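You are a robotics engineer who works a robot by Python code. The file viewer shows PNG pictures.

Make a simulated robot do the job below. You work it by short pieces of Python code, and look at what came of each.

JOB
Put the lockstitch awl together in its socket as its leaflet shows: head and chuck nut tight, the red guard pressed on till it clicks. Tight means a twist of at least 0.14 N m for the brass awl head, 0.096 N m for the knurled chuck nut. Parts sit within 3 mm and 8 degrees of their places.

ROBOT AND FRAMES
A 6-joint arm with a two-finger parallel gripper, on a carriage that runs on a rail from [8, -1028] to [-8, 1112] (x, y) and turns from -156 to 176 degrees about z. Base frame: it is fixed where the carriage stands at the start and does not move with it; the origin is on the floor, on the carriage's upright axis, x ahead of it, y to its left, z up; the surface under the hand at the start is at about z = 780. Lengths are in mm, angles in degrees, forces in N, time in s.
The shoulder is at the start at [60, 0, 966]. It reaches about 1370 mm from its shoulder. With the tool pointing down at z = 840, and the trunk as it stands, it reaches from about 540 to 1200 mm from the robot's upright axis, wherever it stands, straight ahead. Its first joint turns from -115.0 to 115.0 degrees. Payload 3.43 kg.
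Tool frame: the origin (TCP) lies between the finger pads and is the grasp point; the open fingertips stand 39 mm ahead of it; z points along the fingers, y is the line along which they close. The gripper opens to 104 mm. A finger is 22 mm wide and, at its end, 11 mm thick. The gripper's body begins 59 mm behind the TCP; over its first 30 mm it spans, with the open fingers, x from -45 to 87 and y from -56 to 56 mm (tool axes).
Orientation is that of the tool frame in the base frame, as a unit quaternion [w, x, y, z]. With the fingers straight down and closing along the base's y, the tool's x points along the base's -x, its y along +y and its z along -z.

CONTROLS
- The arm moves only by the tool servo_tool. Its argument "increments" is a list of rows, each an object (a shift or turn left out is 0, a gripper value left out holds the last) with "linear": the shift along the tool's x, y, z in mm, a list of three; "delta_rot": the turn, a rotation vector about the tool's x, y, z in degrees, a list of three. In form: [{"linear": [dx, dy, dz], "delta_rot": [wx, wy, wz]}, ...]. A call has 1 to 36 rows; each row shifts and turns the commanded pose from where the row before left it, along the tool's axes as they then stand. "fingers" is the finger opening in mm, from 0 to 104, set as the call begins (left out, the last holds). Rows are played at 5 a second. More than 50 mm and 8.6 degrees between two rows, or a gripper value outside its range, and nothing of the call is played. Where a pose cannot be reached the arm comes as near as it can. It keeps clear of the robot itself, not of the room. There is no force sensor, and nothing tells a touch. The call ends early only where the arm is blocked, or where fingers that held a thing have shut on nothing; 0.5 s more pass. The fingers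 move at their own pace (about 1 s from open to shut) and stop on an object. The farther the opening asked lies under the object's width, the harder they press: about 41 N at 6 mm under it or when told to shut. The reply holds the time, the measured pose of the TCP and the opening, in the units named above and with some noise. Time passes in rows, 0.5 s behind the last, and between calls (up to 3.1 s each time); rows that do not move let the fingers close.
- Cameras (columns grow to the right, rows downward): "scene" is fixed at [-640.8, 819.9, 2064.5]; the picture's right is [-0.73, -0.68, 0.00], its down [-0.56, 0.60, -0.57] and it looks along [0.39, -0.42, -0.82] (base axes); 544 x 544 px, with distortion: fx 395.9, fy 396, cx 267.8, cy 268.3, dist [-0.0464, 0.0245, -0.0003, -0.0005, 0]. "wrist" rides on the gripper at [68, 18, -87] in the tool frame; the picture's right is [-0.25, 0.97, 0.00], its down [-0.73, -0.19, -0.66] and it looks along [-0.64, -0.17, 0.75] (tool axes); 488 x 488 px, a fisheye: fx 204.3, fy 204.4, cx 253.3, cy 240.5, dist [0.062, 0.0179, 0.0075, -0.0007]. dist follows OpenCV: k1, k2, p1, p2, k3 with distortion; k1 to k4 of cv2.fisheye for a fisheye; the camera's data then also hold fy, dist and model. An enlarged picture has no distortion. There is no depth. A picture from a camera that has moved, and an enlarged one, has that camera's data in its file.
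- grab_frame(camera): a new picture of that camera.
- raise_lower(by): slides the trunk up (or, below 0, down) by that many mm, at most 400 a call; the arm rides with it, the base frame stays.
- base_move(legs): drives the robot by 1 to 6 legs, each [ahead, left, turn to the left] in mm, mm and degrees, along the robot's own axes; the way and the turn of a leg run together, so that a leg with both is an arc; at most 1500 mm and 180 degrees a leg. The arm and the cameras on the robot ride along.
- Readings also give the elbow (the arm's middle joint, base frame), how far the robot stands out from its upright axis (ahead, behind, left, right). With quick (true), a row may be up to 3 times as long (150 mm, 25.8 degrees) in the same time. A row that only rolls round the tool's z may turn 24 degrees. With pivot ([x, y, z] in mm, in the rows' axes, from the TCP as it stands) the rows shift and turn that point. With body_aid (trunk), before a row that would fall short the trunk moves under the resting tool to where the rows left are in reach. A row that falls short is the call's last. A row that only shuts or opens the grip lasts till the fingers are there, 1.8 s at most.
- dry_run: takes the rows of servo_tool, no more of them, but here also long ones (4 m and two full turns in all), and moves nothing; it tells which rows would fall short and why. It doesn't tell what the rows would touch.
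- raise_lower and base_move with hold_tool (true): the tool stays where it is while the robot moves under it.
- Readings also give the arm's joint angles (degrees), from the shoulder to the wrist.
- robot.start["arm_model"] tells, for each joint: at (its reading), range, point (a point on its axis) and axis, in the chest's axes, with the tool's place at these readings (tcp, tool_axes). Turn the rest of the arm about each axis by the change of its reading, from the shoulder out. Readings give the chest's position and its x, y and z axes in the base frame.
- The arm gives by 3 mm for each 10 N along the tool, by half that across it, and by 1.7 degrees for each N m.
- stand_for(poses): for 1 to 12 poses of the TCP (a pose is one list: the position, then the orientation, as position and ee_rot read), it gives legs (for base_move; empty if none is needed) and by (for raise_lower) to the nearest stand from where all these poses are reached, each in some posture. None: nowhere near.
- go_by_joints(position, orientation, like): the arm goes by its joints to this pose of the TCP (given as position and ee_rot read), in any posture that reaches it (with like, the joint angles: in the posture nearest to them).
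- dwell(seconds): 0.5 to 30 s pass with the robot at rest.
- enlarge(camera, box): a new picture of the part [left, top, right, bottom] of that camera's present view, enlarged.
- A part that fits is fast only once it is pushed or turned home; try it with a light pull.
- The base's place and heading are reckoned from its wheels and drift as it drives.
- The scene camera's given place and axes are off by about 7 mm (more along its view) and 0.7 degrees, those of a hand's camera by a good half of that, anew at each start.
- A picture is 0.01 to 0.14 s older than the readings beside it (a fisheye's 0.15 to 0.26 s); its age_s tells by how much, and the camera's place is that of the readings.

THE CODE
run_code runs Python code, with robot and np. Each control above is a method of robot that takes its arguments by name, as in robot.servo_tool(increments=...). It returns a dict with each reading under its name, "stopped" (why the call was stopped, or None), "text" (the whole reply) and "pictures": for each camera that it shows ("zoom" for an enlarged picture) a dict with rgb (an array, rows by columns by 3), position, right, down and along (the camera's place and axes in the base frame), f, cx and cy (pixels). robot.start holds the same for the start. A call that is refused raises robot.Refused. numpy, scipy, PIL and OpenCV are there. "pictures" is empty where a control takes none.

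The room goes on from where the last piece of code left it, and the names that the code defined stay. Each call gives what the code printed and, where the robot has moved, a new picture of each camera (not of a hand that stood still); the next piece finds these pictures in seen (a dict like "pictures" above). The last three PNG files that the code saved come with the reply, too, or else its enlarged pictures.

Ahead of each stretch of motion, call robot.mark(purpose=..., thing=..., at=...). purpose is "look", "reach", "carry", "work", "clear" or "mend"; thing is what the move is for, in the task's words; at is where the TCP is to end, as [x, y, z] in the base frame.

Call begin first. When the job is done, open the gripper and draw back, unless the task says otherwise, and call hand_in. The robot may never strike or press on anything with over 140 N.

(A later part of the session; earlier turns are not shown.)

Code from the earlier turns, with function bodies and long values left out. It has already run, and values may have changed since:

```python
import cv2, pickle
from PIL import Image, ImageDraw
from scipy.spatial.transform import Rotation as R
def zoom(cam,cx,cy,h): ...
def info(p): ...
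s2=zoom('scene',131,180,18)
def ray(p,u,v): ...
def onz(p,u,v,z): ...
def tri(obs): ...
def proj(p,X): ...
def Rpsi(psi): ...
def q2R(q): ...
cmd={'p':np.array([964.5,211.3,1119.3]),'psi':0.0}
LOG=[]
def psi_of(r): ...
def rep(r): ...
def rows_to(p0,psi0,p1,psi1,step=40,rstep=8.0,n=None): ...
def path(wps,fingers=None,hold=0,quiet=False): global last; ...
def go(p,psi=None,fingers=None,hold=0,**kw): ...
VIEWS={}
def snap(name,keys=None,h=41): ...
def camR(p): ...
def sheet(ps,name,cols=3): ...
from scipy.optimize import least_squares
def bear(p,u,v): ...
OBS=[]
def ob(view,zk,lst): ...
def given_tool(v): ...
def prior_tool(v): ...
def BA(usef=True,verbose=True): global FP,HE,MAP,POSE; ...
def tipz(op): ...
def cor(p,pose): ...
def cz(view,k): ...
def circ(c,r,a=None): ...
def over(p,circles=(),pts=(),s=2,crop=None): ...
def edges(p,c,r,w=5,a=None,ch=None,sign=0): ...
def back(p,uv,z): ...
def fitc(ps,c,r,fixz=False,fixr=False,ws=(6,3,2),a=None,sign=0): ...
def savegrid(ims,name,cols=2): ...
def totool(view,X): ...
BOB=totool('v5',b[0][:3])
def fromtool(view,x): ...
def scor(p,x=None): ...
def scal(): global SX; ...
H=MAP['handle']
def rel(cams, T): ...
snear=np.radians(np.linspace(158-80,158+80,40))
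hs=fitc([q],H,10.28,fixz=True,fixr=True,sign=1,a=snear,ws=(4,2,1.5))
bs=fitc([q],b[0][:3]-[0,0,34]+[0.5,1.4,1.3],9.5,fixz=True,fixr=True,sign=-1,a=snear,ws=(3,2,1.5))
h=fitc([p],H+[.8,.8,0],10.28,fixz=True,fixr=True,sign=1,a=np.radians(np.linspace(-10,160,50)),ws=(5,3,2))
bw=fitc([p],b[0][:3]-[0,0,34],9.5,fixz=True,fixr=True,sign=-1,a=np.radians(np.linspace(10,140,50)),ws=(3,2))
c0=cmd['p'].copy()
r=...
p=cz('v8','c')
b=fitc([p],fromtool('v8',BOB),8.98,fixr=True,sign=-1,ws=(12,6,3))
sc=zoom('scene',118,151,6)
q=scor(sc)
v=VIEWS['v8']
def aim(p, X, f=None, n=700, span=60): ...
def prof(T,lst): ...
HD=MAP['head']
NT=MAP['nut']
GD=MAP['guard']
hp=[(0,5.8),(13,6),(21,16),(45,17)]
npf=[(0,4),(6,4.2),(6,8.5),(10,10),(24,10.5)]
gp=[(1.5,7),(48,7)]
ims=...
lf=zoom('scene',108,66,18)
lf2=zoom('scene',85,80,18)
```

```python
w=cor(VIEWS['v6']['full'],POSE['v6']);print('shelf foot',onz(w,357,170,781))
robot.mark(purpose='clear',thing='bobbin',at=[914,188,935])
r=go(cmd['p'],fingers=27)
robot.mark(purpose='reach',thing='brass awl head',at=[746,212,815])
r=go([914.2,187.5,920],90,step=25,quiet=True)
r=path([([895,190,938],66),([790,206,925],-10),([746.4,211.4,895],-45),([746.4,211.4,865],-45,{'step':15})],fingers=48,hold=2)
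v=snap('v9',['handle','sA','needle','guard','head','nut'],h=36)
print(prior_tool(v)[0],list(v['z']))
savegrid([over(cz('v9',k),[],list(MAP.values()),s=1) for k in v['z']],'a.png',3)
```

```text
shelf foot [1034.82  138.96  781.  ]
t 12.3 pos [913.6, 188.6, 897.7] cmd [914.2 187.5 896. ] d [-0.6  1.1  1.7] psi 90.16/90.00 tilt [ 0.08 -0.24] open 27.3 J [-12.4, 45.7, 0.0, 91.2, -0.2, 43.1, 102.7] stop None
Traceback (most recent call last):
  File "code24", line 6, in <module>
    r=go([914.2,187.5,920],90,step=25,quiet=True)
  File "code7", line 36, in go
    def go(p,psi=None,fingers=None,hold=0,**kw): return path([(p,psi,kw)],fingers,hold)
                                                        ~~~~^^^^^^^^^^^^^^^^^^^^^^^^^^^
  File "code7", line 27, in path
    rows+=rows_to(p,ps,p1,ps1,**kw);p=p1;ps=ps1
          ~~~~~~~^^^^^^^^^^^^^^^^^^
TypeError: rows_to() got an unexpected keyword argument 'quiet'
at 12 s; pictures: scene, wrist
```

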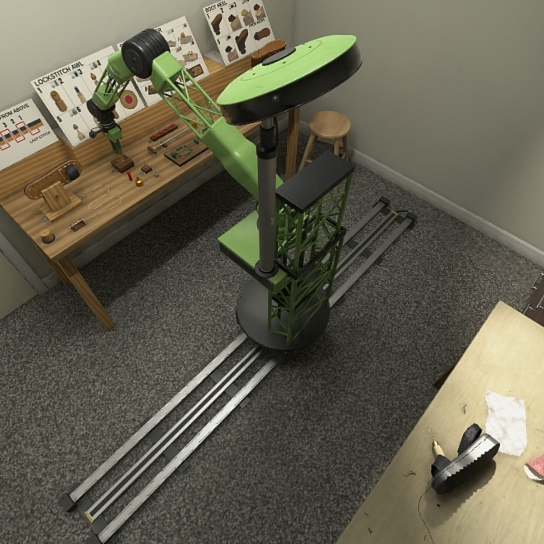

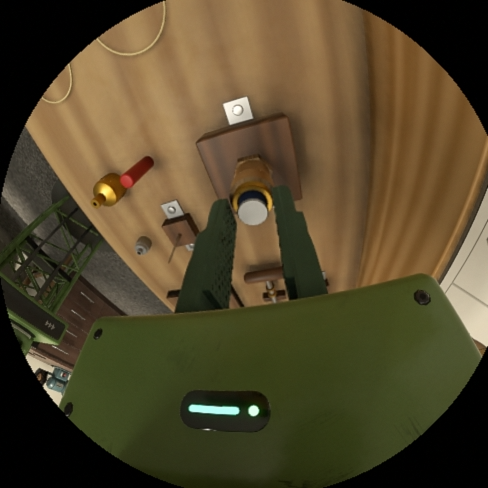

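```python
r=path([([914.2,187.5,922],90,{'step':15}),([895,190,940],66),([790,206,925],-10),([746.4,211.4,895],-45),([746.4,211.4,865],-45,{'step':15})],fingers=48,hold=2)
v=snap('v9',['handle','sA','needle','guard','head','nut'],h=36)
print(prior_tool(v)[0],list(v['z']))
savegrid([over(cz('v9',k),[],list(MAP.values()),s=1) for k in v['z']],'a.png',3)
```

```text
t 17.4 pos [745.9, 212.6, 864.4] cmd [746.4 211.4 865. ] d [-0.5  1.2 -0.6] psi -44.92/-45.00 tilt [-0.11 -0.04] open 47.9 J [-17.1, 39.2, 0.0, 114.5, -0.1, 26.3, -27.7] stop None
[744.81 211.55 864.35] ['sA', 'needle', 'guard', 'head', 'nut']
at 17 s; pictures: scene, wrist, a.png
```

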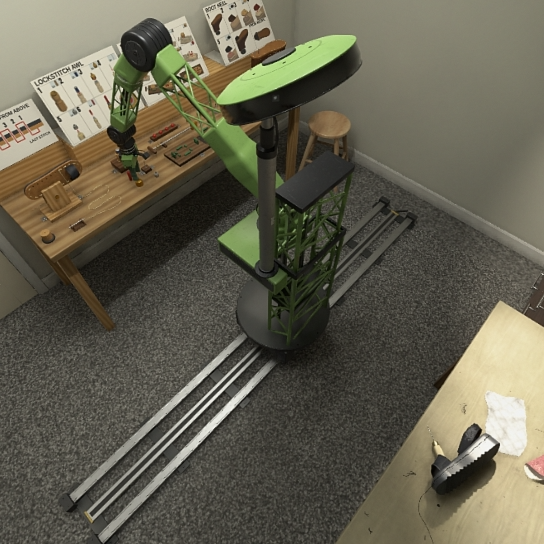

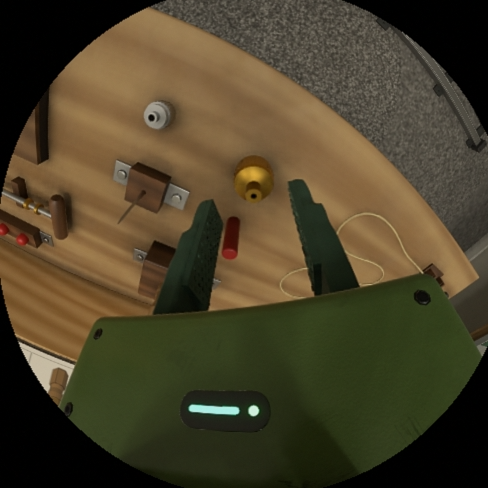

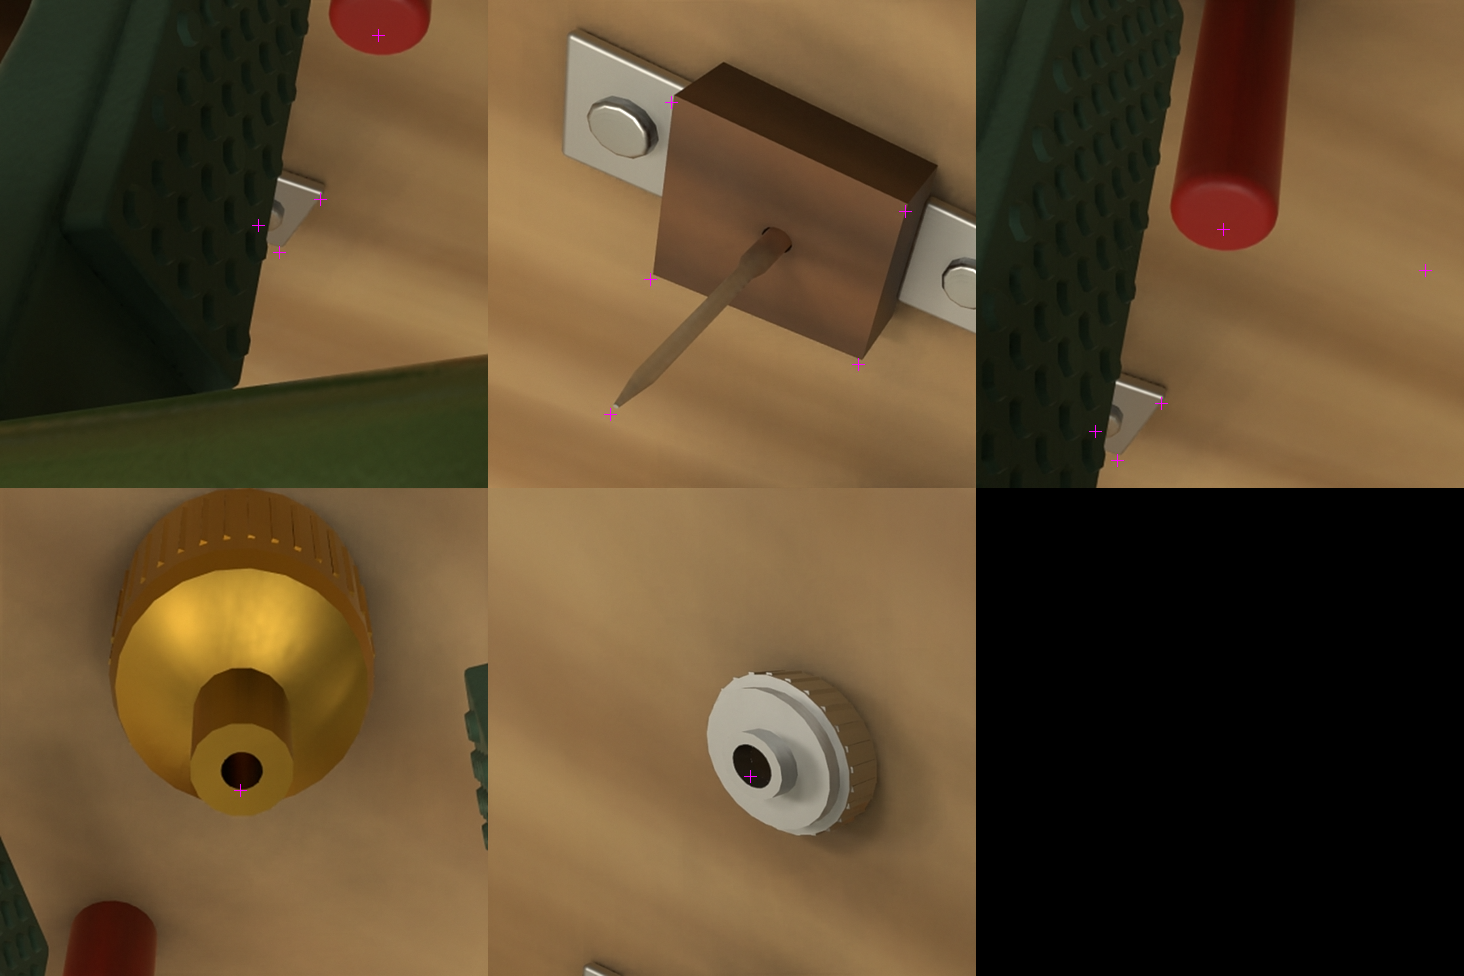

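```python
ob('v9','needle',[('n2',674,96),('n3',653,274),('n4',863,359),('n1',907,204),('ntip',616,405)])
ob('v9','guard',[('guard',1224.5,213),('pA1',1164,397),('pA2',1118,454)])
ob('v9','head',[('head',242,770.5)])
ob('v9','nut',[('nut',752,766)])
for k,rr in [('head',2.3),('nut',2.67)]:
    pp=cz('v8',k);hh=fitc([pp],MAP[k]-[0,0,1.2],rr,fixz=True,sign=1,ws=(8,4,2));print(hh);ob('v8',k,[(k,*proj(pp,hh[0][:3]))])
pp=cz('v8','c');hh=fitc([pp],H+[0,1,0],10.28,fixz=True,fixr=True,sign=1,a=np.radians(np.linspace(35,130,50)),ws=(8,3,2));print(hh);ob('v8','c',[('handle',*proj(pp,hh[0][:3]))])
BA();scal();H=MAP['handle']
```

```text
(array([747.31, 212.65, 824.74,   2.28]), 0.00070099142138913)
(array([734.48, 121.2 , 804.34,   2.69]), 0.0029267023211747567)
(array([913.6 , 189.68, 869.94,  10.28]), 0.031620718920240876)
cost 38.38113242564583 he [-0.65 -0.13 -1.75  0.07  0.05  0.08 10.37  0.89 39.09  0.36] sd [0.3  0.25 0.81 0.08 0.07 0.11 0.09 0.13 0.69 0.01]
rms 0.8060661984951618 [(('v3', 'pA1'), 3.0), (('v6', 'n4'), 1.8), (('v6', 'nut'), 1.7), (('v6', 'n3'), 1.7), (('v9', 'n4'), 1.5)] fing [0.74 2.28 0.62 0.83 0.5  1.21 0.31 0.51 0.55 0.55]
v0 dv [-0.4  -0.03  0.   -0.03  0.03 -0.01] vs cmd [0.11 0.33 0.02] [-0.03 -0.04 -0.04]
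v1 dv [ 1.94 -1.13  4.82 -0.07 -0.07  1.65] vs cmd [4.63 0.57 4.37] [-0.24 -0.29  1.65]
v2 dv [ 1.12 -0.    1.91  0.03  0.    1.  ] vs cmd [1.76 1.74 1.45] [-0.19 -0.13  0.67]
v3 dv [ 0.3   0.14 -0.21  0.02 -0.05  0.04] vs cmd [ 1.08  2.26 -0.71] [-0.24 -0.12 -0.1 ]
v4 dv [-0.07  0.63 -0.97  0.01  0.02  0.08] vs cmd [-0.71  2.03 -1.55] [-0.26 -0.01 -0.03]
v6 dv [ 0.04 -0.34 -0.28 -0.04  0.01 -0.  ] vs cmd [-0.36  0.92  0.45] [-0.19 -0.02 -0.16]
v8 dv [-0.2  -0.19  0.55  0.01  0.04  0.01] vs cmd [-0.9   0.57  1.32] [-0.22  0.   -0.12]
v9 dv [ 0.3  -0.13  0.84  0.02 -0.   -0.08] vs cmd [-1.29  0.02  0.2 ] [-0.01  0.04 -0.15]
bobbin [809.57 257.12 814.43] [0.28 0.35 0.99]
guard [803.52 221.5  827.9 ] [0.27 0.3  0.88]
handle [913.16 188.76 869.26] [0.26 0.34 0.88]
head [745.78 212.07 824.18] [0.34 0.34 0.89]
n1 [785.51 146.32 795.8 ] [0.33 0.36 0.92]
n2 [785.61 110.35 796.  ] [0.37 0.4  0.93]
n3 [821.55 110.38 795.83] [0.35 0.4  0.93]
n4 [821.36 146.35 795.78] [0.31 0.35 0.92]
ntip [803.37 128.36 844.97] [0.32 0.36 0.88]
nut [733.59 120.31 804.04] [0.41 0.42 0.93]
pA1 [901.64 250.18 782.01] [0.29 0.33 0.96]
pA2 [924.82 250.13 781.98] [0.32 0.35 0.96]
pB1 [902.2  127.59 782.94] [0.4  0.73 1.81]
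pB2 [925.17 127.14 781.92] [0.45 0.75 1.85]
sA [913.18 240.88 785.07] [0.3  0.34 0.96]
[-2.15  7.19 11.78 -0.5   0.02 -0.01] [ 0.67 -1.33 -1.66 -1.6  -0.72  2.11  1.12 -0.28  0.15  0.57  0.05 -0.24
  0.73  2.47 -1.23  0.21 -0.22  0.15  0.98 -1.03  0.15 -1.02]
at 17 s; pictures: none, as the robot has not moved
```

```python
r=go([747.1,212.2,814],step=18,hold=1)
v=snap('v10',['head','needle','nut'],h=41);v['z']['c']=zoom('wrist',253,240,50)
p=cz('v10','c');print(prior_tool(v)[0])
a1=fitc([p],MAP['head'],2.29,fixz=True,sign=1,ws=(15,6,3));print(a1,totool('v10',a1[0][:3]))
a2=fitc([p],a1[0][:3],5.8,fixz=True,ws=(6,3));print(a2,totool('v10',a2[0][:3]))
print(fitc([cz('v9','head')],MAP['head'],5.8,fixz=True,ws=(4,2)))
savegrid([over(cz('v10',k),prof(a1[0][:3],[(0,5.8),(44.4,16)]),list(MAP.values()),s=1) for k in v['z']],'a.png',4)
```

```text
t 18.4 pos [746.4, 212.0, 812.4] cmd [747.1 212.2 814. ] d [-0.7 -0.2 -1.6] psi -44.92/-45.00 tilt [0. 0.] open 47.9 J [-17.3, 43.1, 0.0, 115.2, -0.1, 21.7, -27.5] stop None
[746.08 212.89 813.36]
(array([746.95, 211.64, 824.18,   2.33]), 0.0009554574084214007) [  0.27  -1.49 -10.82]
(array([746.95, 211.64, 824.18,   5.82]), 0.03295182508626748) [  0.27  -1.49 -10.82]
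(array([745.8 , 212.01, 824.18,   5.75]), 0.02929150657939239)
at 18 s; pictures: scene, wrist, a.png
```

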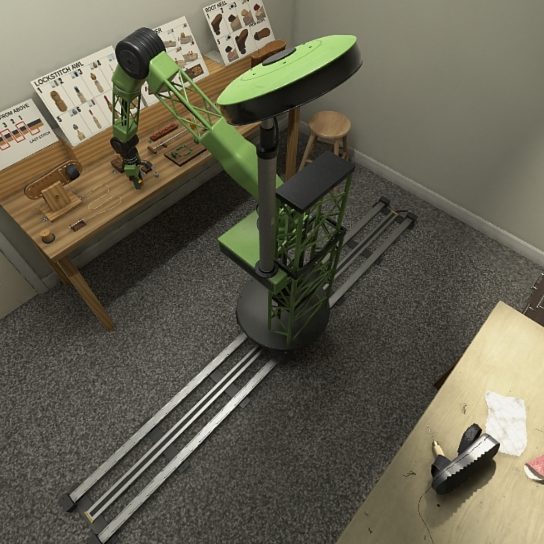

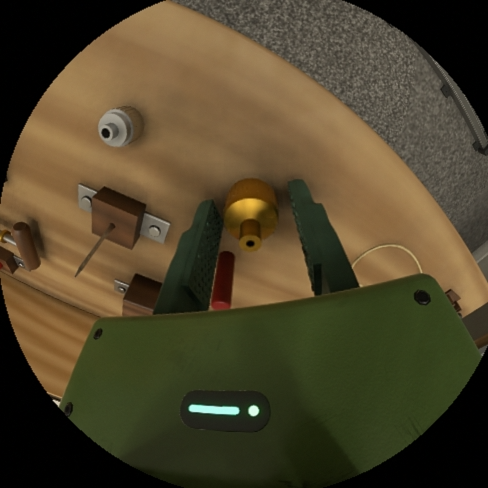

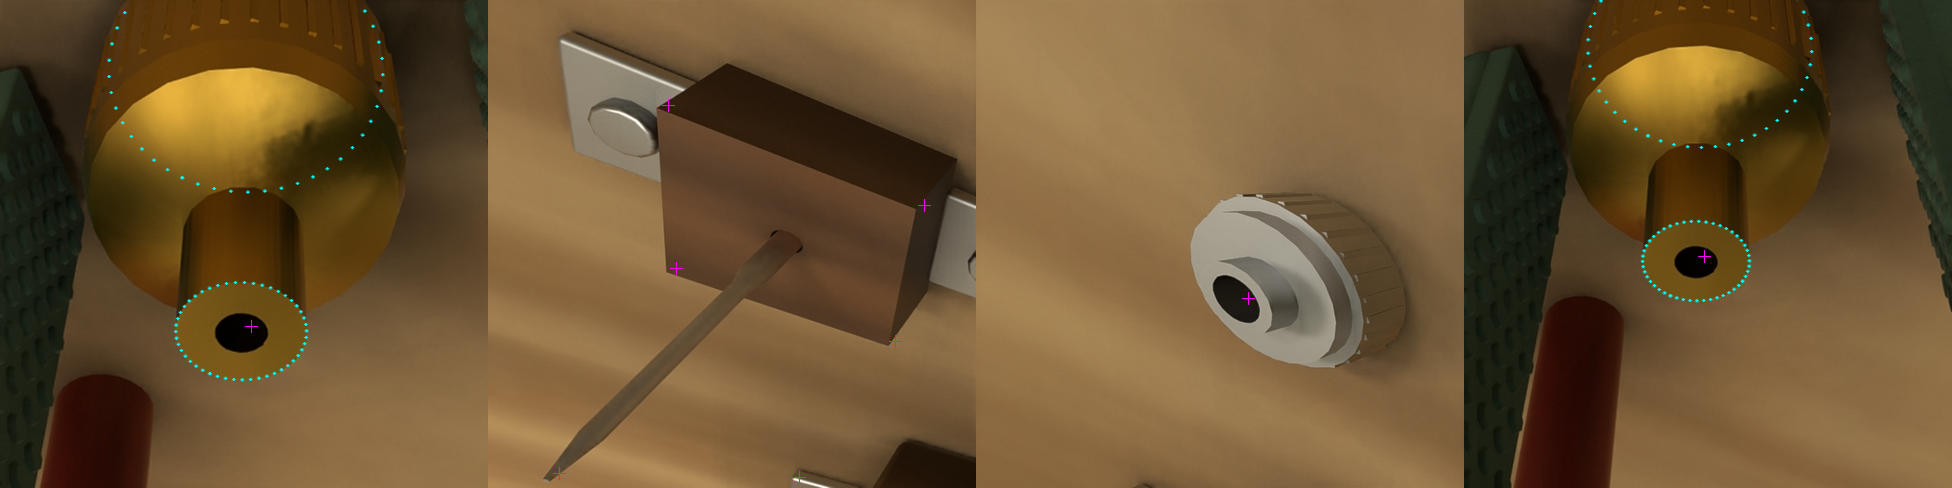

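```python
ob('v10','c',[('head',*proj(p,a2[0][:3]))])
ob('v10','needle',[('n2',657,108),('n3',666.5,271),('n4',889,345),('n1',916,209),('ntip',547,479)])
ob('v10','nut',[('nut',1236,299)])
BA(verbose=False);H=MAP['handle'];print(POSE['v10'][0],MAP['head'],totool('v10',MAP['head']),totool('v10',MAP['head']-[0,0,44]),H)
```

```text
cost 41.08794344563897 he [-0.72 -0.15 -1.55  0.08  0.03  0.05 10.36  0.84 39.08  0.36] sd [0.29 0.24 0.8  0.07 0.06 0.1  0.09 0.13 0.69 0.01]
[745.78 213.46 812.82] [745.98 211.87 824.41] [  0.98  -1.26 -11.59] [ 0.98 -1.31 32.41] [913.18 188.73 869.41]
at 18 s; pictures: none, as the robot has not moved
```

```python
AM=robot.start['arm_model'];JI=[0,1,3,4,5,6];CH=np.array([0,0,966.4])
AX=np.array(AM['axis'],float);PT=np.array(AM['point'],float);AT=np.array(AM['at'])[JI]
def fk(q):
    Rr=R.from_matrix(np.array(AM['tool_axes']).T);p=np.array(AM['tcp'],float)
    for k in range(5,-1,-1):
        j=JI[k];Rj=R.from_rotvec(AX[j]/np.linalg.norm(AX[j])*(q[k]-AT[k]),degrees=True);p=PT[j]+Rj.apply(p-PT[j]);Rr=Rj*Rr
    return p+CH,Rr
def ik(p,Rt,q0):
    def f(q):
        a,b=fk(q);return np.r_[a-p,(b*Rt.inv()).as_rotvec()*300]
    return least_squares(f,q0,xtol=1e-12).x
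np.set_printoptions(precision=3,suppress=True,linewidth=200)
for n in ['v0','v3','v4','v6','v8','v9','v10']:
    v=VIEWS[n];q0=np.array(v['read']['joint angles'])[JI]
    qc=ik(v['cmd'][0],Rpsi(v['cmd'][1]),q0);qa=ik(*POSE[n],q0)
    print(n,'cmd',qc,'vis-cmd',qa-qc,'read-cmd',q0-qc,v['read']['chest position'])
print()
for pc,ps,rd in LOG:
    q0=np.array(rd['joint angles'])[JI];qc=ik(pc,Rpsi(ps),q0)
    e=np.array(rd['elbow'])-np.array(rd['chest position'])-[60,0,0]
    print(qc,q0-qc,rd['elbow'],'J1 from elbow %.3f'%(-np.degrees(np.arctan2(e[1],e[0]))-qc[0]),'J2 %.3f'%(np.degrees(np.arctan2(np.hypot(e[0],e[1]),e[2])-np.arctan2(np.hypot(471.4,110.1),493.9))+40.58-qc[1]),'len %.2f'%np.linalg.norm(e))
```

```text
v0 cmd [-13.148  40.581  71.057  -0.003  68.356  13.146] vis-cmd [-0.029  0.006 -0.011 -0.042 -0.004  0.08 ] read-cmd [-0.052  0.019  0.043  0.003  0.044  0.054] [-0.3, 0.5, 966.4]
v3 cmd [-19.264  40.6   103.543  -0.005  35.851 109.262] vis-cmd [-0.192  0.129 -0.224 -0.481  0.062  0.683] read-cmd [-0.136  0.1   -0.243 -0.295  0.149  0.438] [-0.3, 0.5, 966.4]
v4 cmd [-18.802  45.161 105.095  -0.006  29.738 108.801] vis-cmd [-0.21   0.102 -0.024 -0.516 -0.003  0.684] read-cmd [-0.098  0.039  0.005 -0.294  0.062  0.499] [-0.4, 0.5, 966.4]
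v6 cmd [-12.294  44.206  90.515  -0.004  45.273 102.292] vis-cmd [-0.112 -0.031 -0.014 -0.274  0.074  0.459] read-cmd [-0.106 -0.006 -0.015 -0.196  0.027  0.308] [-0.3, 0.5, 966.4]
v8 cmd [-12.385  45.735  91.189  -0.004  43.07  102.383] vis-cmd [-0.1   -0.113  0.046 -0.316  0.127  0.449] read-cmd [-0.015 -0.035  0.011 -0.196  0.03   0.317] [-0.2, 0.5, 966.3]
v9 cmd [-17.112  39.269 114.417  -0.006  26.308 -27.889] vis-cmd [-0.015 -0.072  0.11  -0.035  0.022  0.192] read-cmd [ 0.012 -0.069  0.083 -0.094 -0.008  0.189] [-0.2, 0.5, 966.3]
v10 cmd [-17.157  43.107 115.126  -0.007  21.761 -27.843] vis-cmd [-0.112  0.058  0.12   0.141 -0.154  0.149] read-cmd [-0.143 -0.007  0.074 -0.093 -0.061  0.343] [-0.4, 0.5, 966.4]

[-15.949  38.941  89.473  -0.004  51.581  60.946] [-0.151  0.159 -0.373 -0.296  0.119  0.254] [518.1, 130.2, 1471.0] J1 from elbow 0.162 J2 0.560 len 694.01
[-19.264  40.6   103.543  -0.005  35.851 109.262] [-0.136  0.1   -0.243 -0.295  0.049  0.638] [519.6, 161.2, 1456.7] J1 from elbow -0.004 J2 0.378 len 691.27
[-18.802  45.161 105.095  -0.006  29.738 108.801] [-0.098  0.039  0.005 -0.294  0.062  0.499] [554.7, 171.8, 1420.5] J1 from elbow -0.283 J2 0.076 len 693.31
[-18.76   45.244 104.853  -0.006  29.898 108.759] [-0.04  -0.044 -0.053 -0.294  0.102  0.441] [552.1, 171.7, 1419.7] J1 from elbow -0.415 J2 -0.108 len 690.83
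[-18.76   45.244 104.853  -0.006  29.898 108.759] [-0.04  -0.044 -0.053 -0.294  0.102  0.441] [552.1, 171.7, 1419.7] J1 from elbow -0.412 J2 -0.097 len 690.83
[-12.294  44.206  90.515  -0.004  45.273 102.292] [-0.106 -0.006 -0.015 -0.196  0.027  0.308] [564.7, 112.0, 1430.9] J1 from elbow -0.156 J2 0.020 len 695.14
[-12.366  44.384  90.592  -0.004  45.018 102.364] [-0.034 -0.084  0.108 -0.196 -0.018  0.336] [563.2, 112.6, 1426.7] J1 from elbow -0.185 J2 0.021 len 691.41
[-12.385  44.848  90.74   -0.004  44.407 102.383] [-0.115 -0.048 -0.04  -0.196  0.093  0.317] [563.8, 110.0, 1422.2] J1 from elbow 0.132 J2 -0.151 len 688.45
[-12.385  45.735  91.189  -0.004  43.07  102.383] [-0.015 -0.035  0.011 -0.196  0.03   0.317] [571.5, 113.4, 1415.4] J1 from elbow -0.057 J2 -0.178 len 690.13
[-12.385  45.735  91.189  -0.004  43.07  102.383] [-0.015 -0.035  0.011 -0.196  0.03   0.317] [571.5, 113.4, 1415.4] J1 from elbow -0.055 J2 -0.167 len 690.14
[-17.112  39.269 114.417  -0.006  26.308 -27.889] [ 0.012 -0.069  0.083 -0.094 -0.008  0.189] [512.7, 139.4, 1469.1] J1 from elbow 0.062 J2 0.180 len 690.81
[-17.157  43.107 115.126  -0.007  21.761 -27.843] [-0.143 -0.007  0.074 -0.093 -0.061  0.343] [545.8, 150.6, 1436.2] J1 from elbow 0.000 J2 0.332 len 692.56
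at 18 s; pictures: none, as the robot has not moved
```

```python
np.set_printoptions(precision=2,suppress=True,linewidth=200)
r=go(cmd['p']+[0.2,-1.5,0],hold=1)
v=snap('v11',['needle','nut'],h=41);v['z']['c']=zoom('wrist',253,240,50)
p=cz('v11','c');print(prior_tool(v)[0])
a1=fitc([p],MAP['head'],2.29,fixz=True,sign=1,ws=(15,6,3))
a2=fitc([p],a1[0][:3],5.8,fixz=True,ws=(6,3));print(a2,totool('v11',a2[0][:3]))
ob('v11','c',[('head',*proj(p,a2[0][:3]))])
def transfer(vfrom,kfrom,vto,kto,names,half=22,srch=30):
    # carry features to a nearby view by template matching
    a=VIEWS[vfrom]['z'][kfrom];b=cz(vto,kto);out=[]
    for n in names:
        d=[o[2] for o in OBS if o[0]==vfrom and o[1]==n][0];u=np.array([a['cx'],a['cy']])+a['f']*d[:2]/d[2]
        t=cv2.getRectSubPix(a['rgb'],(2*half+1,2*half+1),tuple(map(float,u)))
        g=proj(b,MAP[n]);S=cv2.getRectSubPix(b['rgb'],(2*(half+srch)+1,)*2,tuple(map(float,g)))
        m=cv2.matchTemplate(S,t,cv2.TM_CCOEFF_NORMED);j,i=np.unravel_index(m[1:-1,1:-1].argmax(),m[1:-1,1:-1].shape);j+=1;i+=1
        di=.5*(m[j,i-1]-m[j,i+1])/(m[j,i-1]-2*m[j,i]+m[j,i+1]);dj=.5*(m[j-1,i]-m[j+1,i])/(m[j-1,i]-2*m[j,i]+m[j+1,i])
        uu=g+[i+di-srch,j+dj-srch];out.append((n,round(float(m[j,i]),2)))
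        if m[j,i]>.85: OBS.append((vto,n,bear(b,*uu)))
    print(out)
transfer('v10','needle','v11','needle',['n1','n2','n3','n4']);transfer('v10','nut','v11','nut',['nut'],half=35)
BA(verbose=False);H=MAP['handle'];print(POSE['v10'][0],POSE['v11'][0],totool('v11',MAP['head']))
```

```text
t 19.0 pos [746.9, 210.8, 813.5] cmd [747.3 210.7 814. ] d [-0.4  0.1 -0.5] psi -44.92/-45.00 tilt [0. 0.] open 47.9 J [-17.1, 43.1, 0.0, 115.1, -0.1, 21.8, -27.7] stop None
[747.32 211.39 813.41]
(array([746.62, 210.2 , 824.41,   5.7 ]), 0.030756249361969967) [  1.34  -0.35 -10.99]
[('n1', 0.99), ('n2', 0.98), ('n3', 0.99), ('n4', 0.99)]
[('nut', 0.99)]
cost 46.512161891368976 he [-0.74 -0.14 -1.46  0.1   0.02  0.02 10.35  0.81 39.08  0.36] sd [0.28 0.23 0.8  0.07 0.06 0.1  0.09 0.13 0.69 0.01]
[745.95 213.17 812.73] [746.48 212.52 813.82] [  0.89  -0.41 -10.47]
at 19 s; pictures: scene, wrist, 140_zoom.png, 141_zoom.png, 142_zoom.png
```

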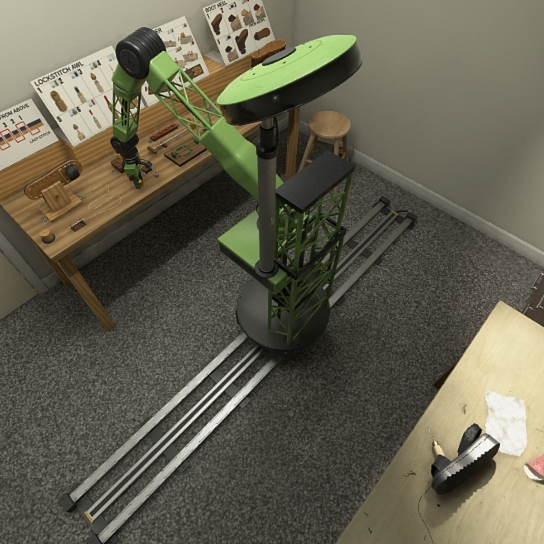

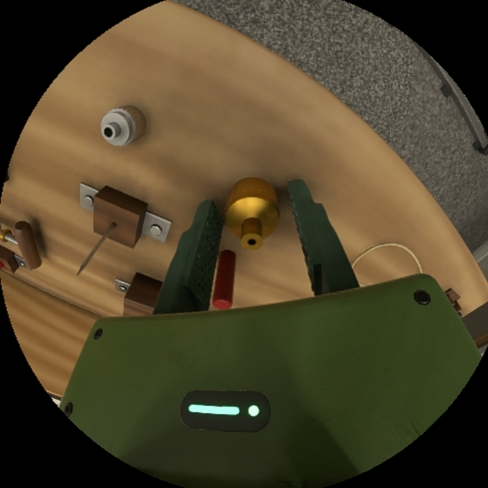

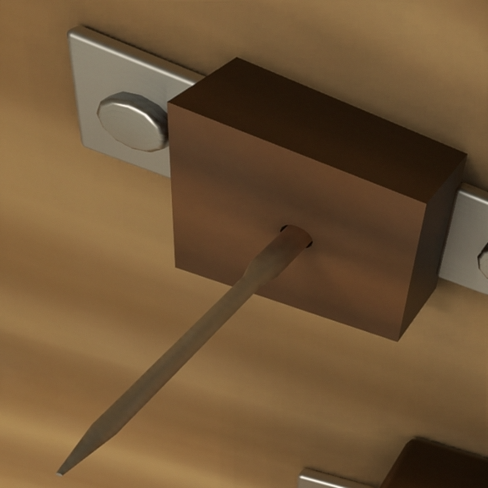

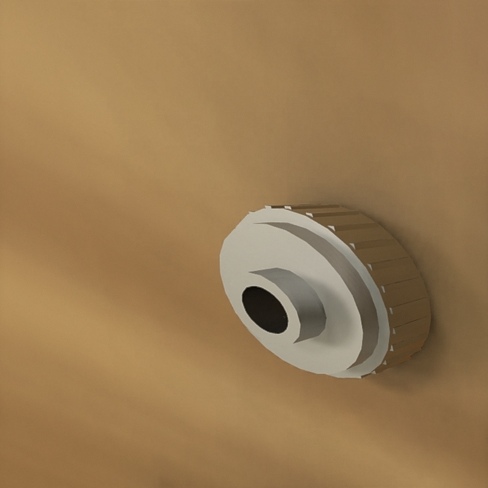

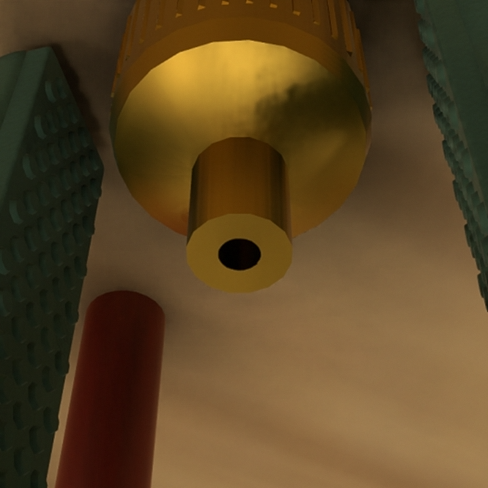

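```python
r=go(cmd['p'],fingers=29.5,hold=1)
v=snap('v12',[],h=41);v['z']['c']=zoom('wrist',253,215,50)
def inhand(p):  # camera in a frame fixed to the tool: x as tool x, z up (= -tool z), y = -tool y
    return cor(p,(np.zeros(3),R.from_rotvec([180,0,0],degrees=True)))
p=inhand(v['z']['c'])
a1=fitc([p],[0.9,0,10.5],2.29,fixz=True,sign=1,ws=(15,6,3));print(a1)
a2=fitc([p],a1[0][:3],5.74,fixr=True,ws=(6,3));print(a2)
Image.fromarray(over(p,prof(a1[0][:3],[(0,5.74),(14,5.74),(20,15),(44.4,16)]))).save('a.png')
```

```text
t 19.8 pos [746.9, 211.0, 813.4] cmd [747.3 210.7 814. ] d [-0.4  0.3 -0.6] psi -44.92/-45.00 tilt [0. 0.] open 32.8 J [-17.1, 43.1, 0.0, 115.1, -0.1, 21.8, -27.7] stop None
(array([ 0.83,  0.02, 10.5 ,  2.29]), 0.0005920621151742633)
(array([ 0.71,  0.05, 10.35,  5.74]), 0.0305967089540502)
at 20 s; pictures: scene, wrist, a.png
```

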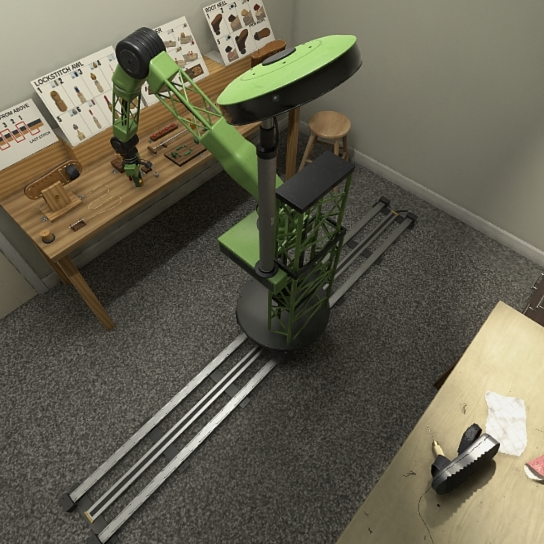

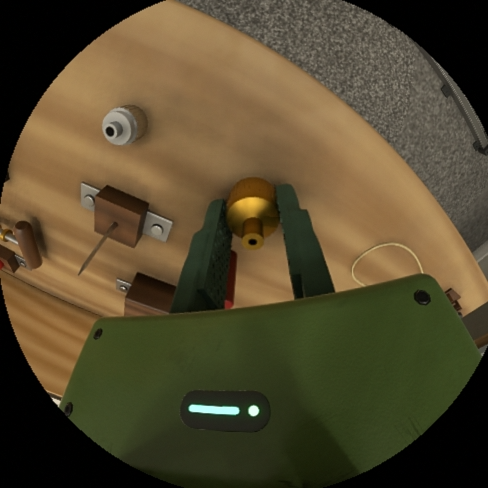

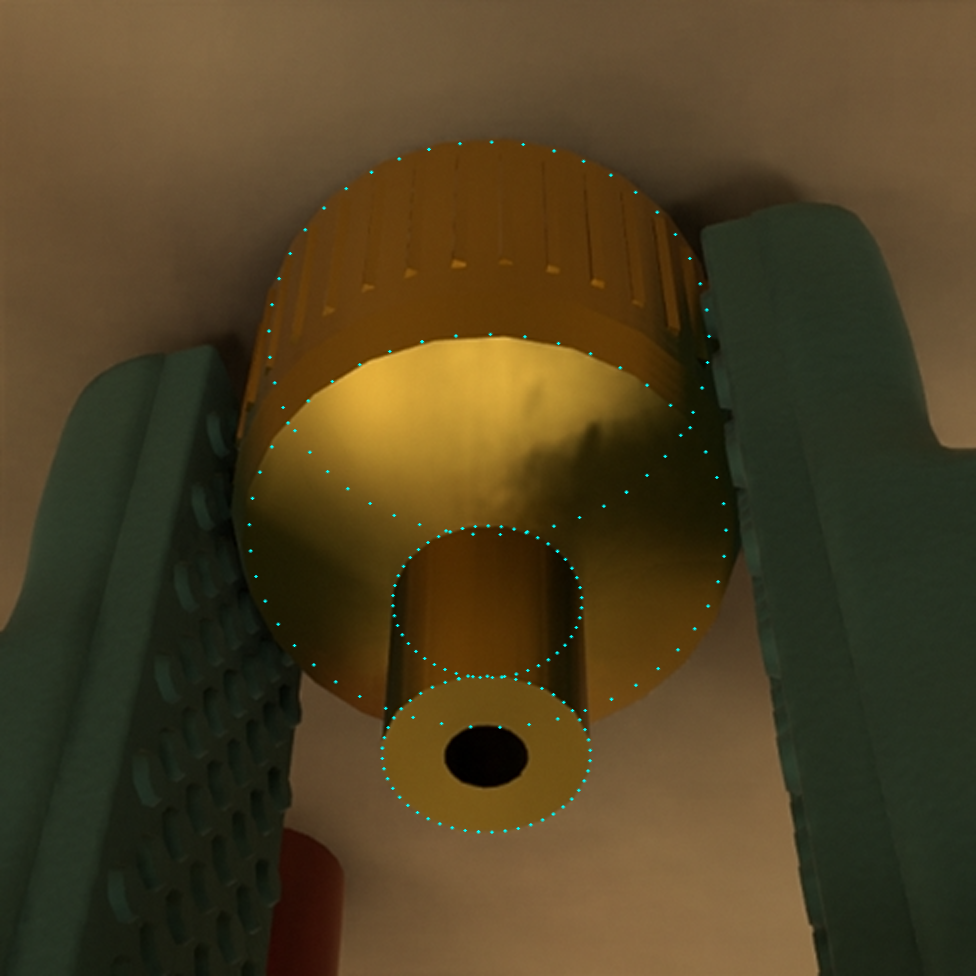

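```python
robot.mark(purpose='carry',thing='brass awl head',at=[913,188,906])
r=path([([747.3,210.7,835],-45,{'step':12}),([755,210,885],-69),([860,195,936],-141),([913,188,936],-178),([913,188,906.5],-178,{'step':10})],hold=2)
v=snap('v13',['needle','nut','sA','guard'],h=36);v['z']['c']=zoom('wrist',253,210,50)
p=inhand(v['z']['c'])
a1=fitc([p],[0.9,0,10.5],2.29,fixz=True,sign=1,ws=(15,6,3));print(a1)
p=cz('v13','c');print(prior_tool(v)[0])
sc=zoom('scene',118,151,6);q=scor(sc)
T=fromtool('v13',[0.8,0,33.9])
savegrid([over(p,[(T,16),(H-[0,0,9],15.95)]),over(aim(q,H,span=80,n=976),[(T,16),(H-[0,0,9],15.95)],s=1)],'b.png')
savegrid([over(cz('v13',k),[],list(MAP.values()),s=1) for k in v['z'] if k!='c'],'a.png',4);print(list(v['z']))
```

```text
t 24.7 pos [912.4, 186.6, 906.8] cmd [913.  188.  906.5] d [-0.6 -1.4  0.3] psi -177.94/-178.00 tilt [-0.23  0.12] open 32.8 J [-12.3, 45.0, 0.0, 91.2, 0.1, 43.8, -165.7] stop None
(array([ 0.83,  0.02, 10.5 ,  2.3 ]), 0.0007979068323999972)
[911.72 186.82 906.61]
['needle', 'nut', 'sA', 'guard', 'c']
at 25 s; pictures: scene, wrist, b.png, a.png
```

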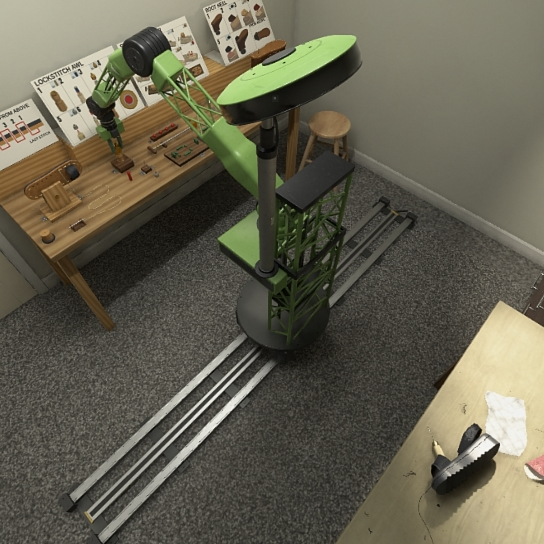

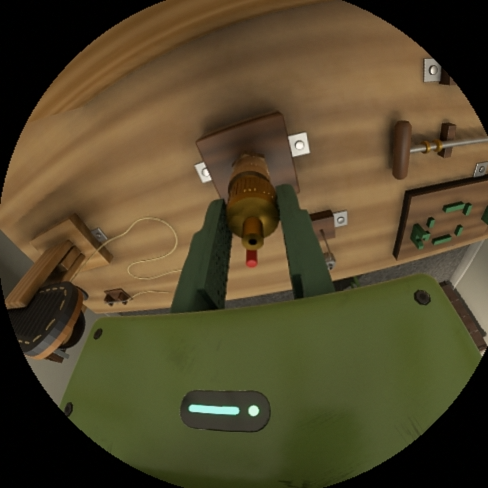

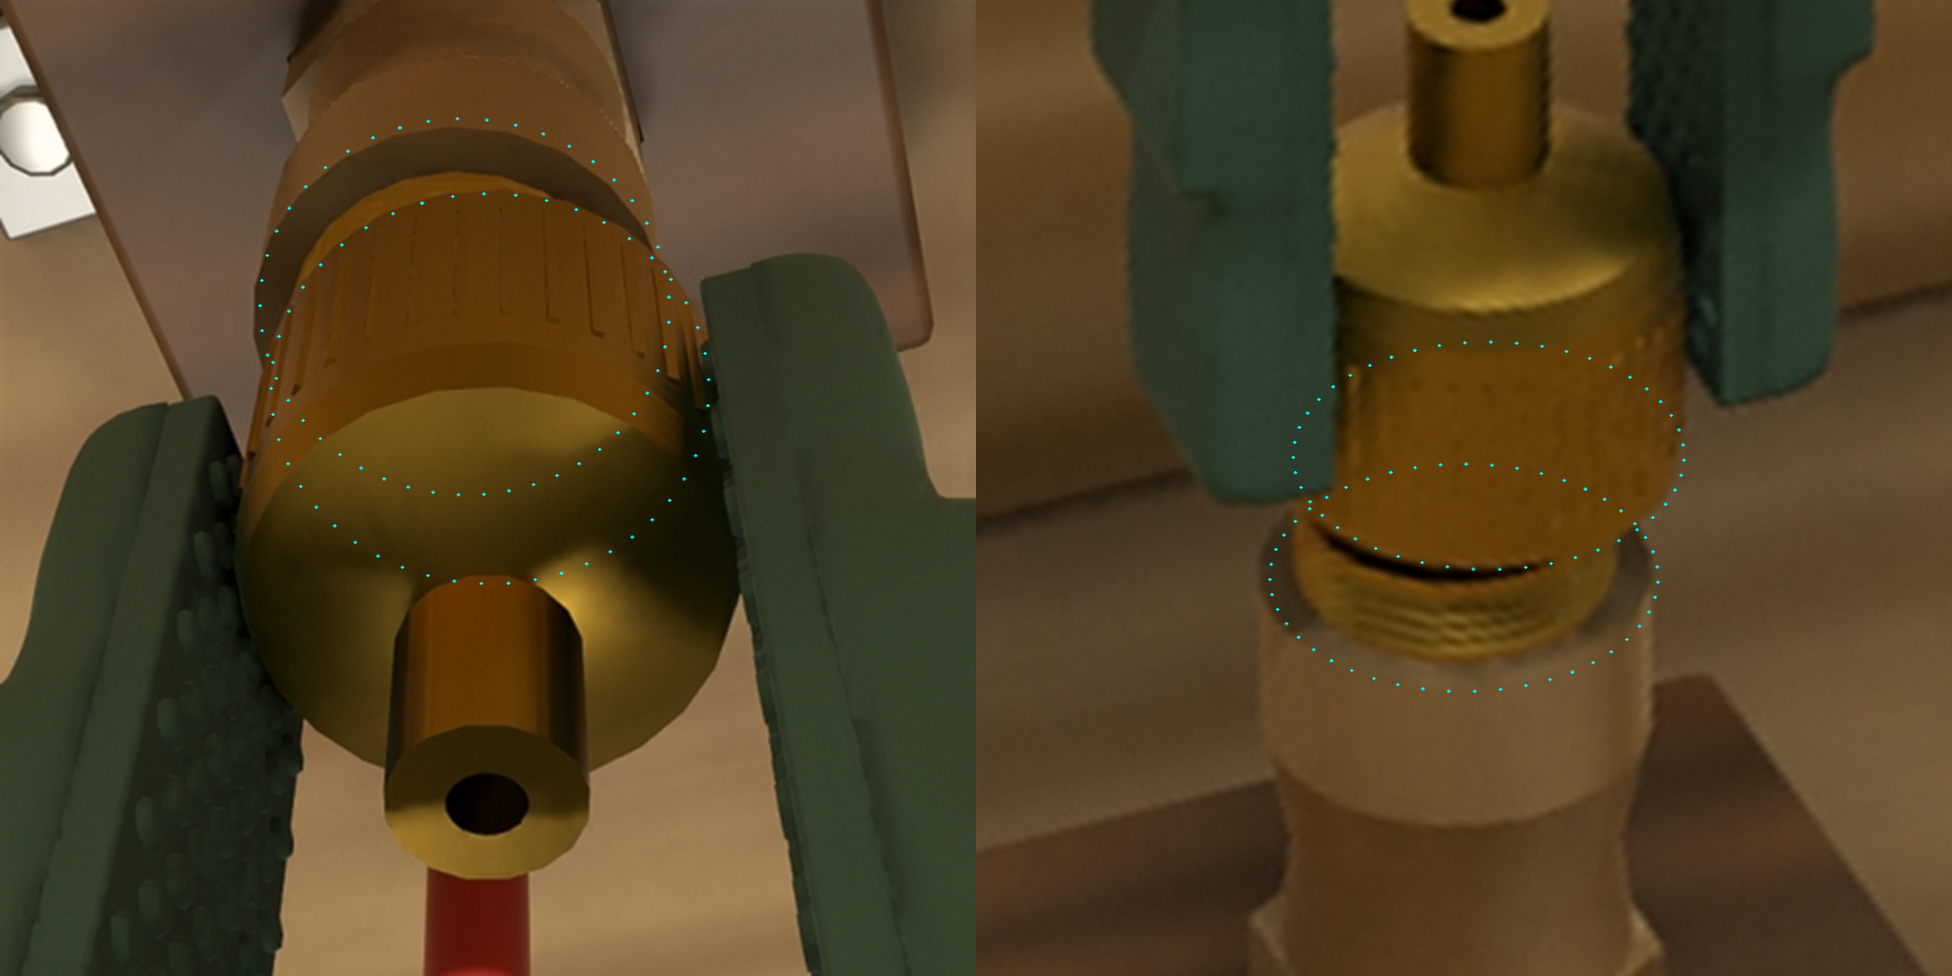

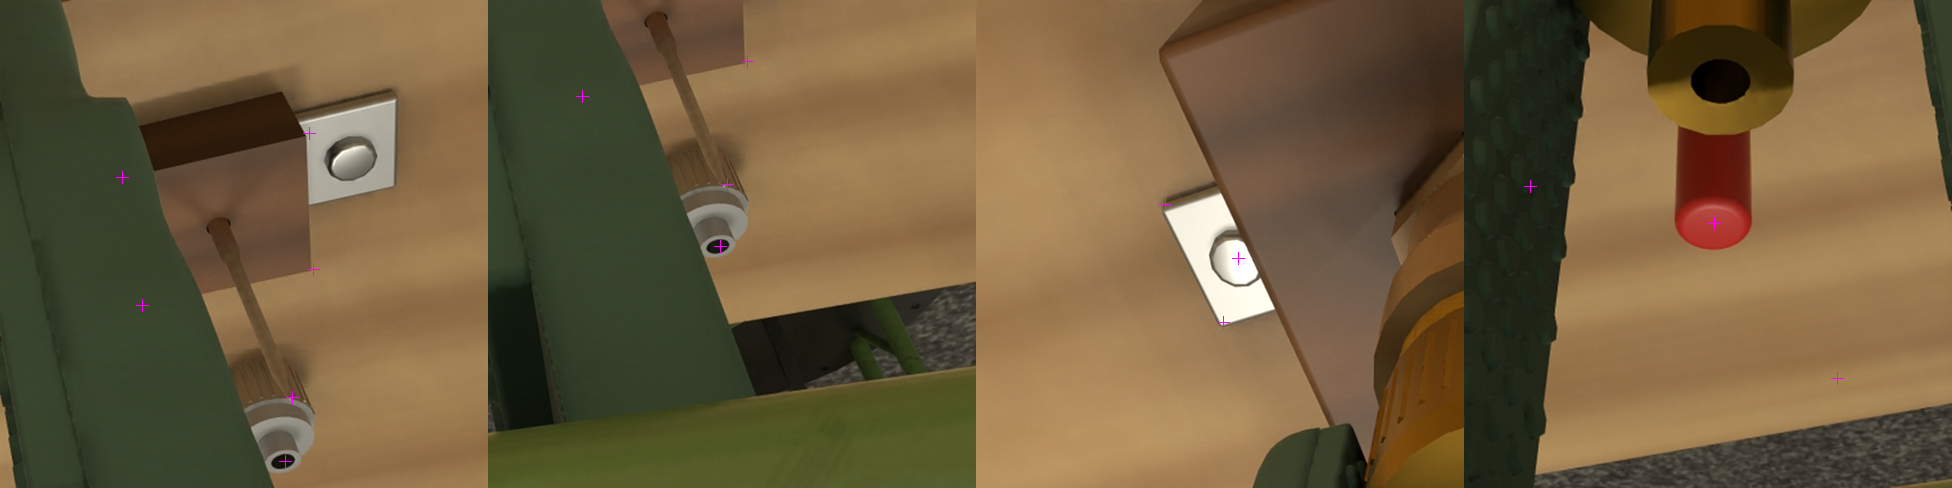

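```python
ob('v13','needle',[('n3',304,134),('n2',311,269),('nut',283,461)])
ob('v13','sA',[('pA2',1163,208),('pA1',1222,325)])
ob('v13','guard',[('guard',1713,224)])
BA(verbose=False);H=MAP['handle'];print(H,POSE['v13'][0]);scal()
def arc(p,c,half=75,n=50):
    d=p['position']-np.array(c);a0=np.arctan2(d[1],d[0]);return a0+np.radians(np.linspace(-half,half,n))
p=cz('v13','c');q=scor(sc);T=fromtool('v13',[0.8,0,33.9]);print('T',T)
S=H-[0,0,9]
res={}
for nm,pp,ws in [('w',p,(8,3,2)),('s',q,(3,2,1.5))]:
    t=fitc([pp],S+([0,.6,0] if nm=='s' else 0),15.95,fixz=True,fixr=True,a=arc(pp,S),ws=ws);hh=fitc([pp],T,16,fixz=True,fixr=True,a=arc(pp,T,55),ws=(3,2));res[nm]=(pp['position'],t[0][:3],hh[0][:3]);print(t,hh)
print(rel(list(res.values()),S))
savegrid([over(p,[(res['w'][1],15.95),(res['w'][2],16)]),over(aim(q,H,span=80,n=976),[(res['s'][1],15.95),(res['s'][2],16)],s=1)],'c.png')
```

```text
cost 48.844821653774076 he [-0.66 -0.24 -1.59  0.06  0.02 -0.01 10.37  0.84 39.09  0.36] sd [0.27 0.21 0.8  0.06 0.06 0.1  0.09 0.12 0.69 0.01]
[913.23 188.78 869.39] [912.04 186.57 906.86]
[-0.51  4.3   9.96 -0.54  0.03  0.09] [ 0.72 -1.29 -1.53 -1.56 -0.63  2.09  1.24 -0.42  0.1   0.51  0.14 -0.09  0.67  2.4  -1.31  0.15 -0.23  0.07  0.92 -0.91 -0.08 -0.95]
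T [912.77 186.53 872.96]
(array([913.13, 188.86, 860.39,  15.95]), 0.07050041338906077) (array([913.05, 186.36, 872.96,  16.  ]), 0.04913239972020733)
(array([914.05, 189.04, 860.39,  15.95]), 0.0955607298690957) (array([912.46, 187.58, 872.96,  16.  ]), 0.0828679953671454)
(array([-0.48, -2.15, 11.66]), [0.22, 0.22])
at 25 s; pictures: c.png
```

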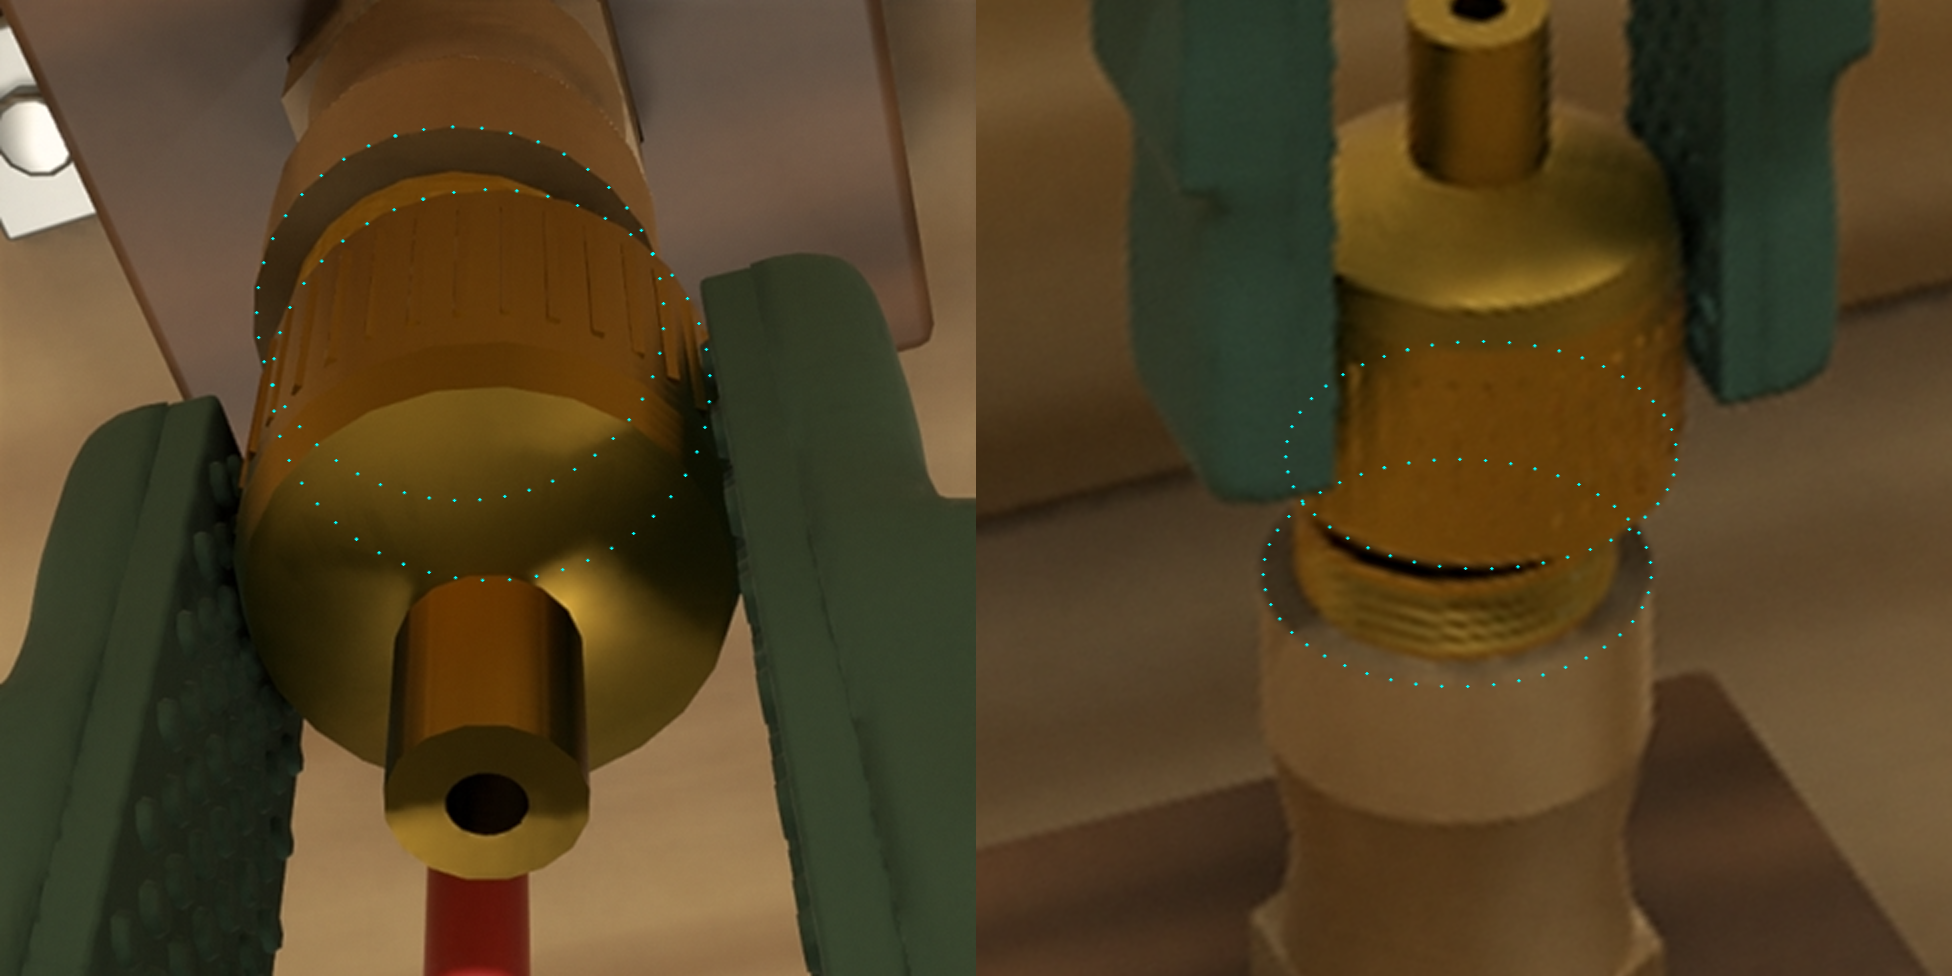

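```python
nv=[14]
def headcheck(show=True):
    n='v%d'%nv[0];nv[0]+=1
    v=snap(n,[],h=36);v['z']['c']=zoom('wrist',253,210,50);v['sc']=zoom('scene',118,151,6)
    ph=inhand(v['z']['c']);a1=fitc([ph],[0.9,0,10.5],2.29,fixz=True,sign=1,ws=(15,6,3));print(n,'in hand',a1[0])
    p=cz(n,'c');q=scor(v['sc']);T=fromtool(n,[0.8,0,33.9]);res={}
    for nm,pp,ws in [('w',p,(10,3,2)),('s',q,(3,2,1.5))]:
        t=fitc([pp],S+([0.8,.3,0] if nm=='s' else 0),15.95,fixz=True,fixr=True,a=arc(pp,S),ws=ws);hh=fitc([pp],T,16,fixz=True,fixr=True,a=arc(pp,T,55),ws=(3,2));res[nm]=(pp['position'],t[0][:3],hh[0][:3]);print(nm,t[0],hh[0],hh[0][:3]-t[0][:3])
    print(rel(list(res.values()),S))
    savegrid([over(p,[(res['w'][1],15.95),(res['w'][2],16)]),over(aim(q,H,span=80,n=976),[(res['s'][1],15.95),(res['s'][2],16)],s=1)],n+'.png')
r=go(cmd['p']+[0.4,2.3,-2],hold=1)
headcheck()
```

```text
t 25.3 pos [912.0, 188.2, 905.2] cmd [913.4 190.3 904.5] d [-1.4 -2.1  0.7] psi -177.94/-178.00 tilt [-0.11  0.12] open 32.8 J [-12.5, 45.1, 0.0, 91.2, 0.1, 43.7, -165.6] stop None
v14 in hand [ 0.8   0.06 10.5   2.3 ]
w [913.31 189.34 860.39  15.95] [913.16 188.92 871.01  16.  ] [-0.15 -0.42 10.62]
s [914.34 189.05 860.39  15.95] [912.35 189.84 871.01  16.  ] [-2.    0.79 10.62]
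(array([-0.65, -0.01,  9.52]), [0.24, 0.24])
at 25 s; pictures: scene, wrist, v14.png
```

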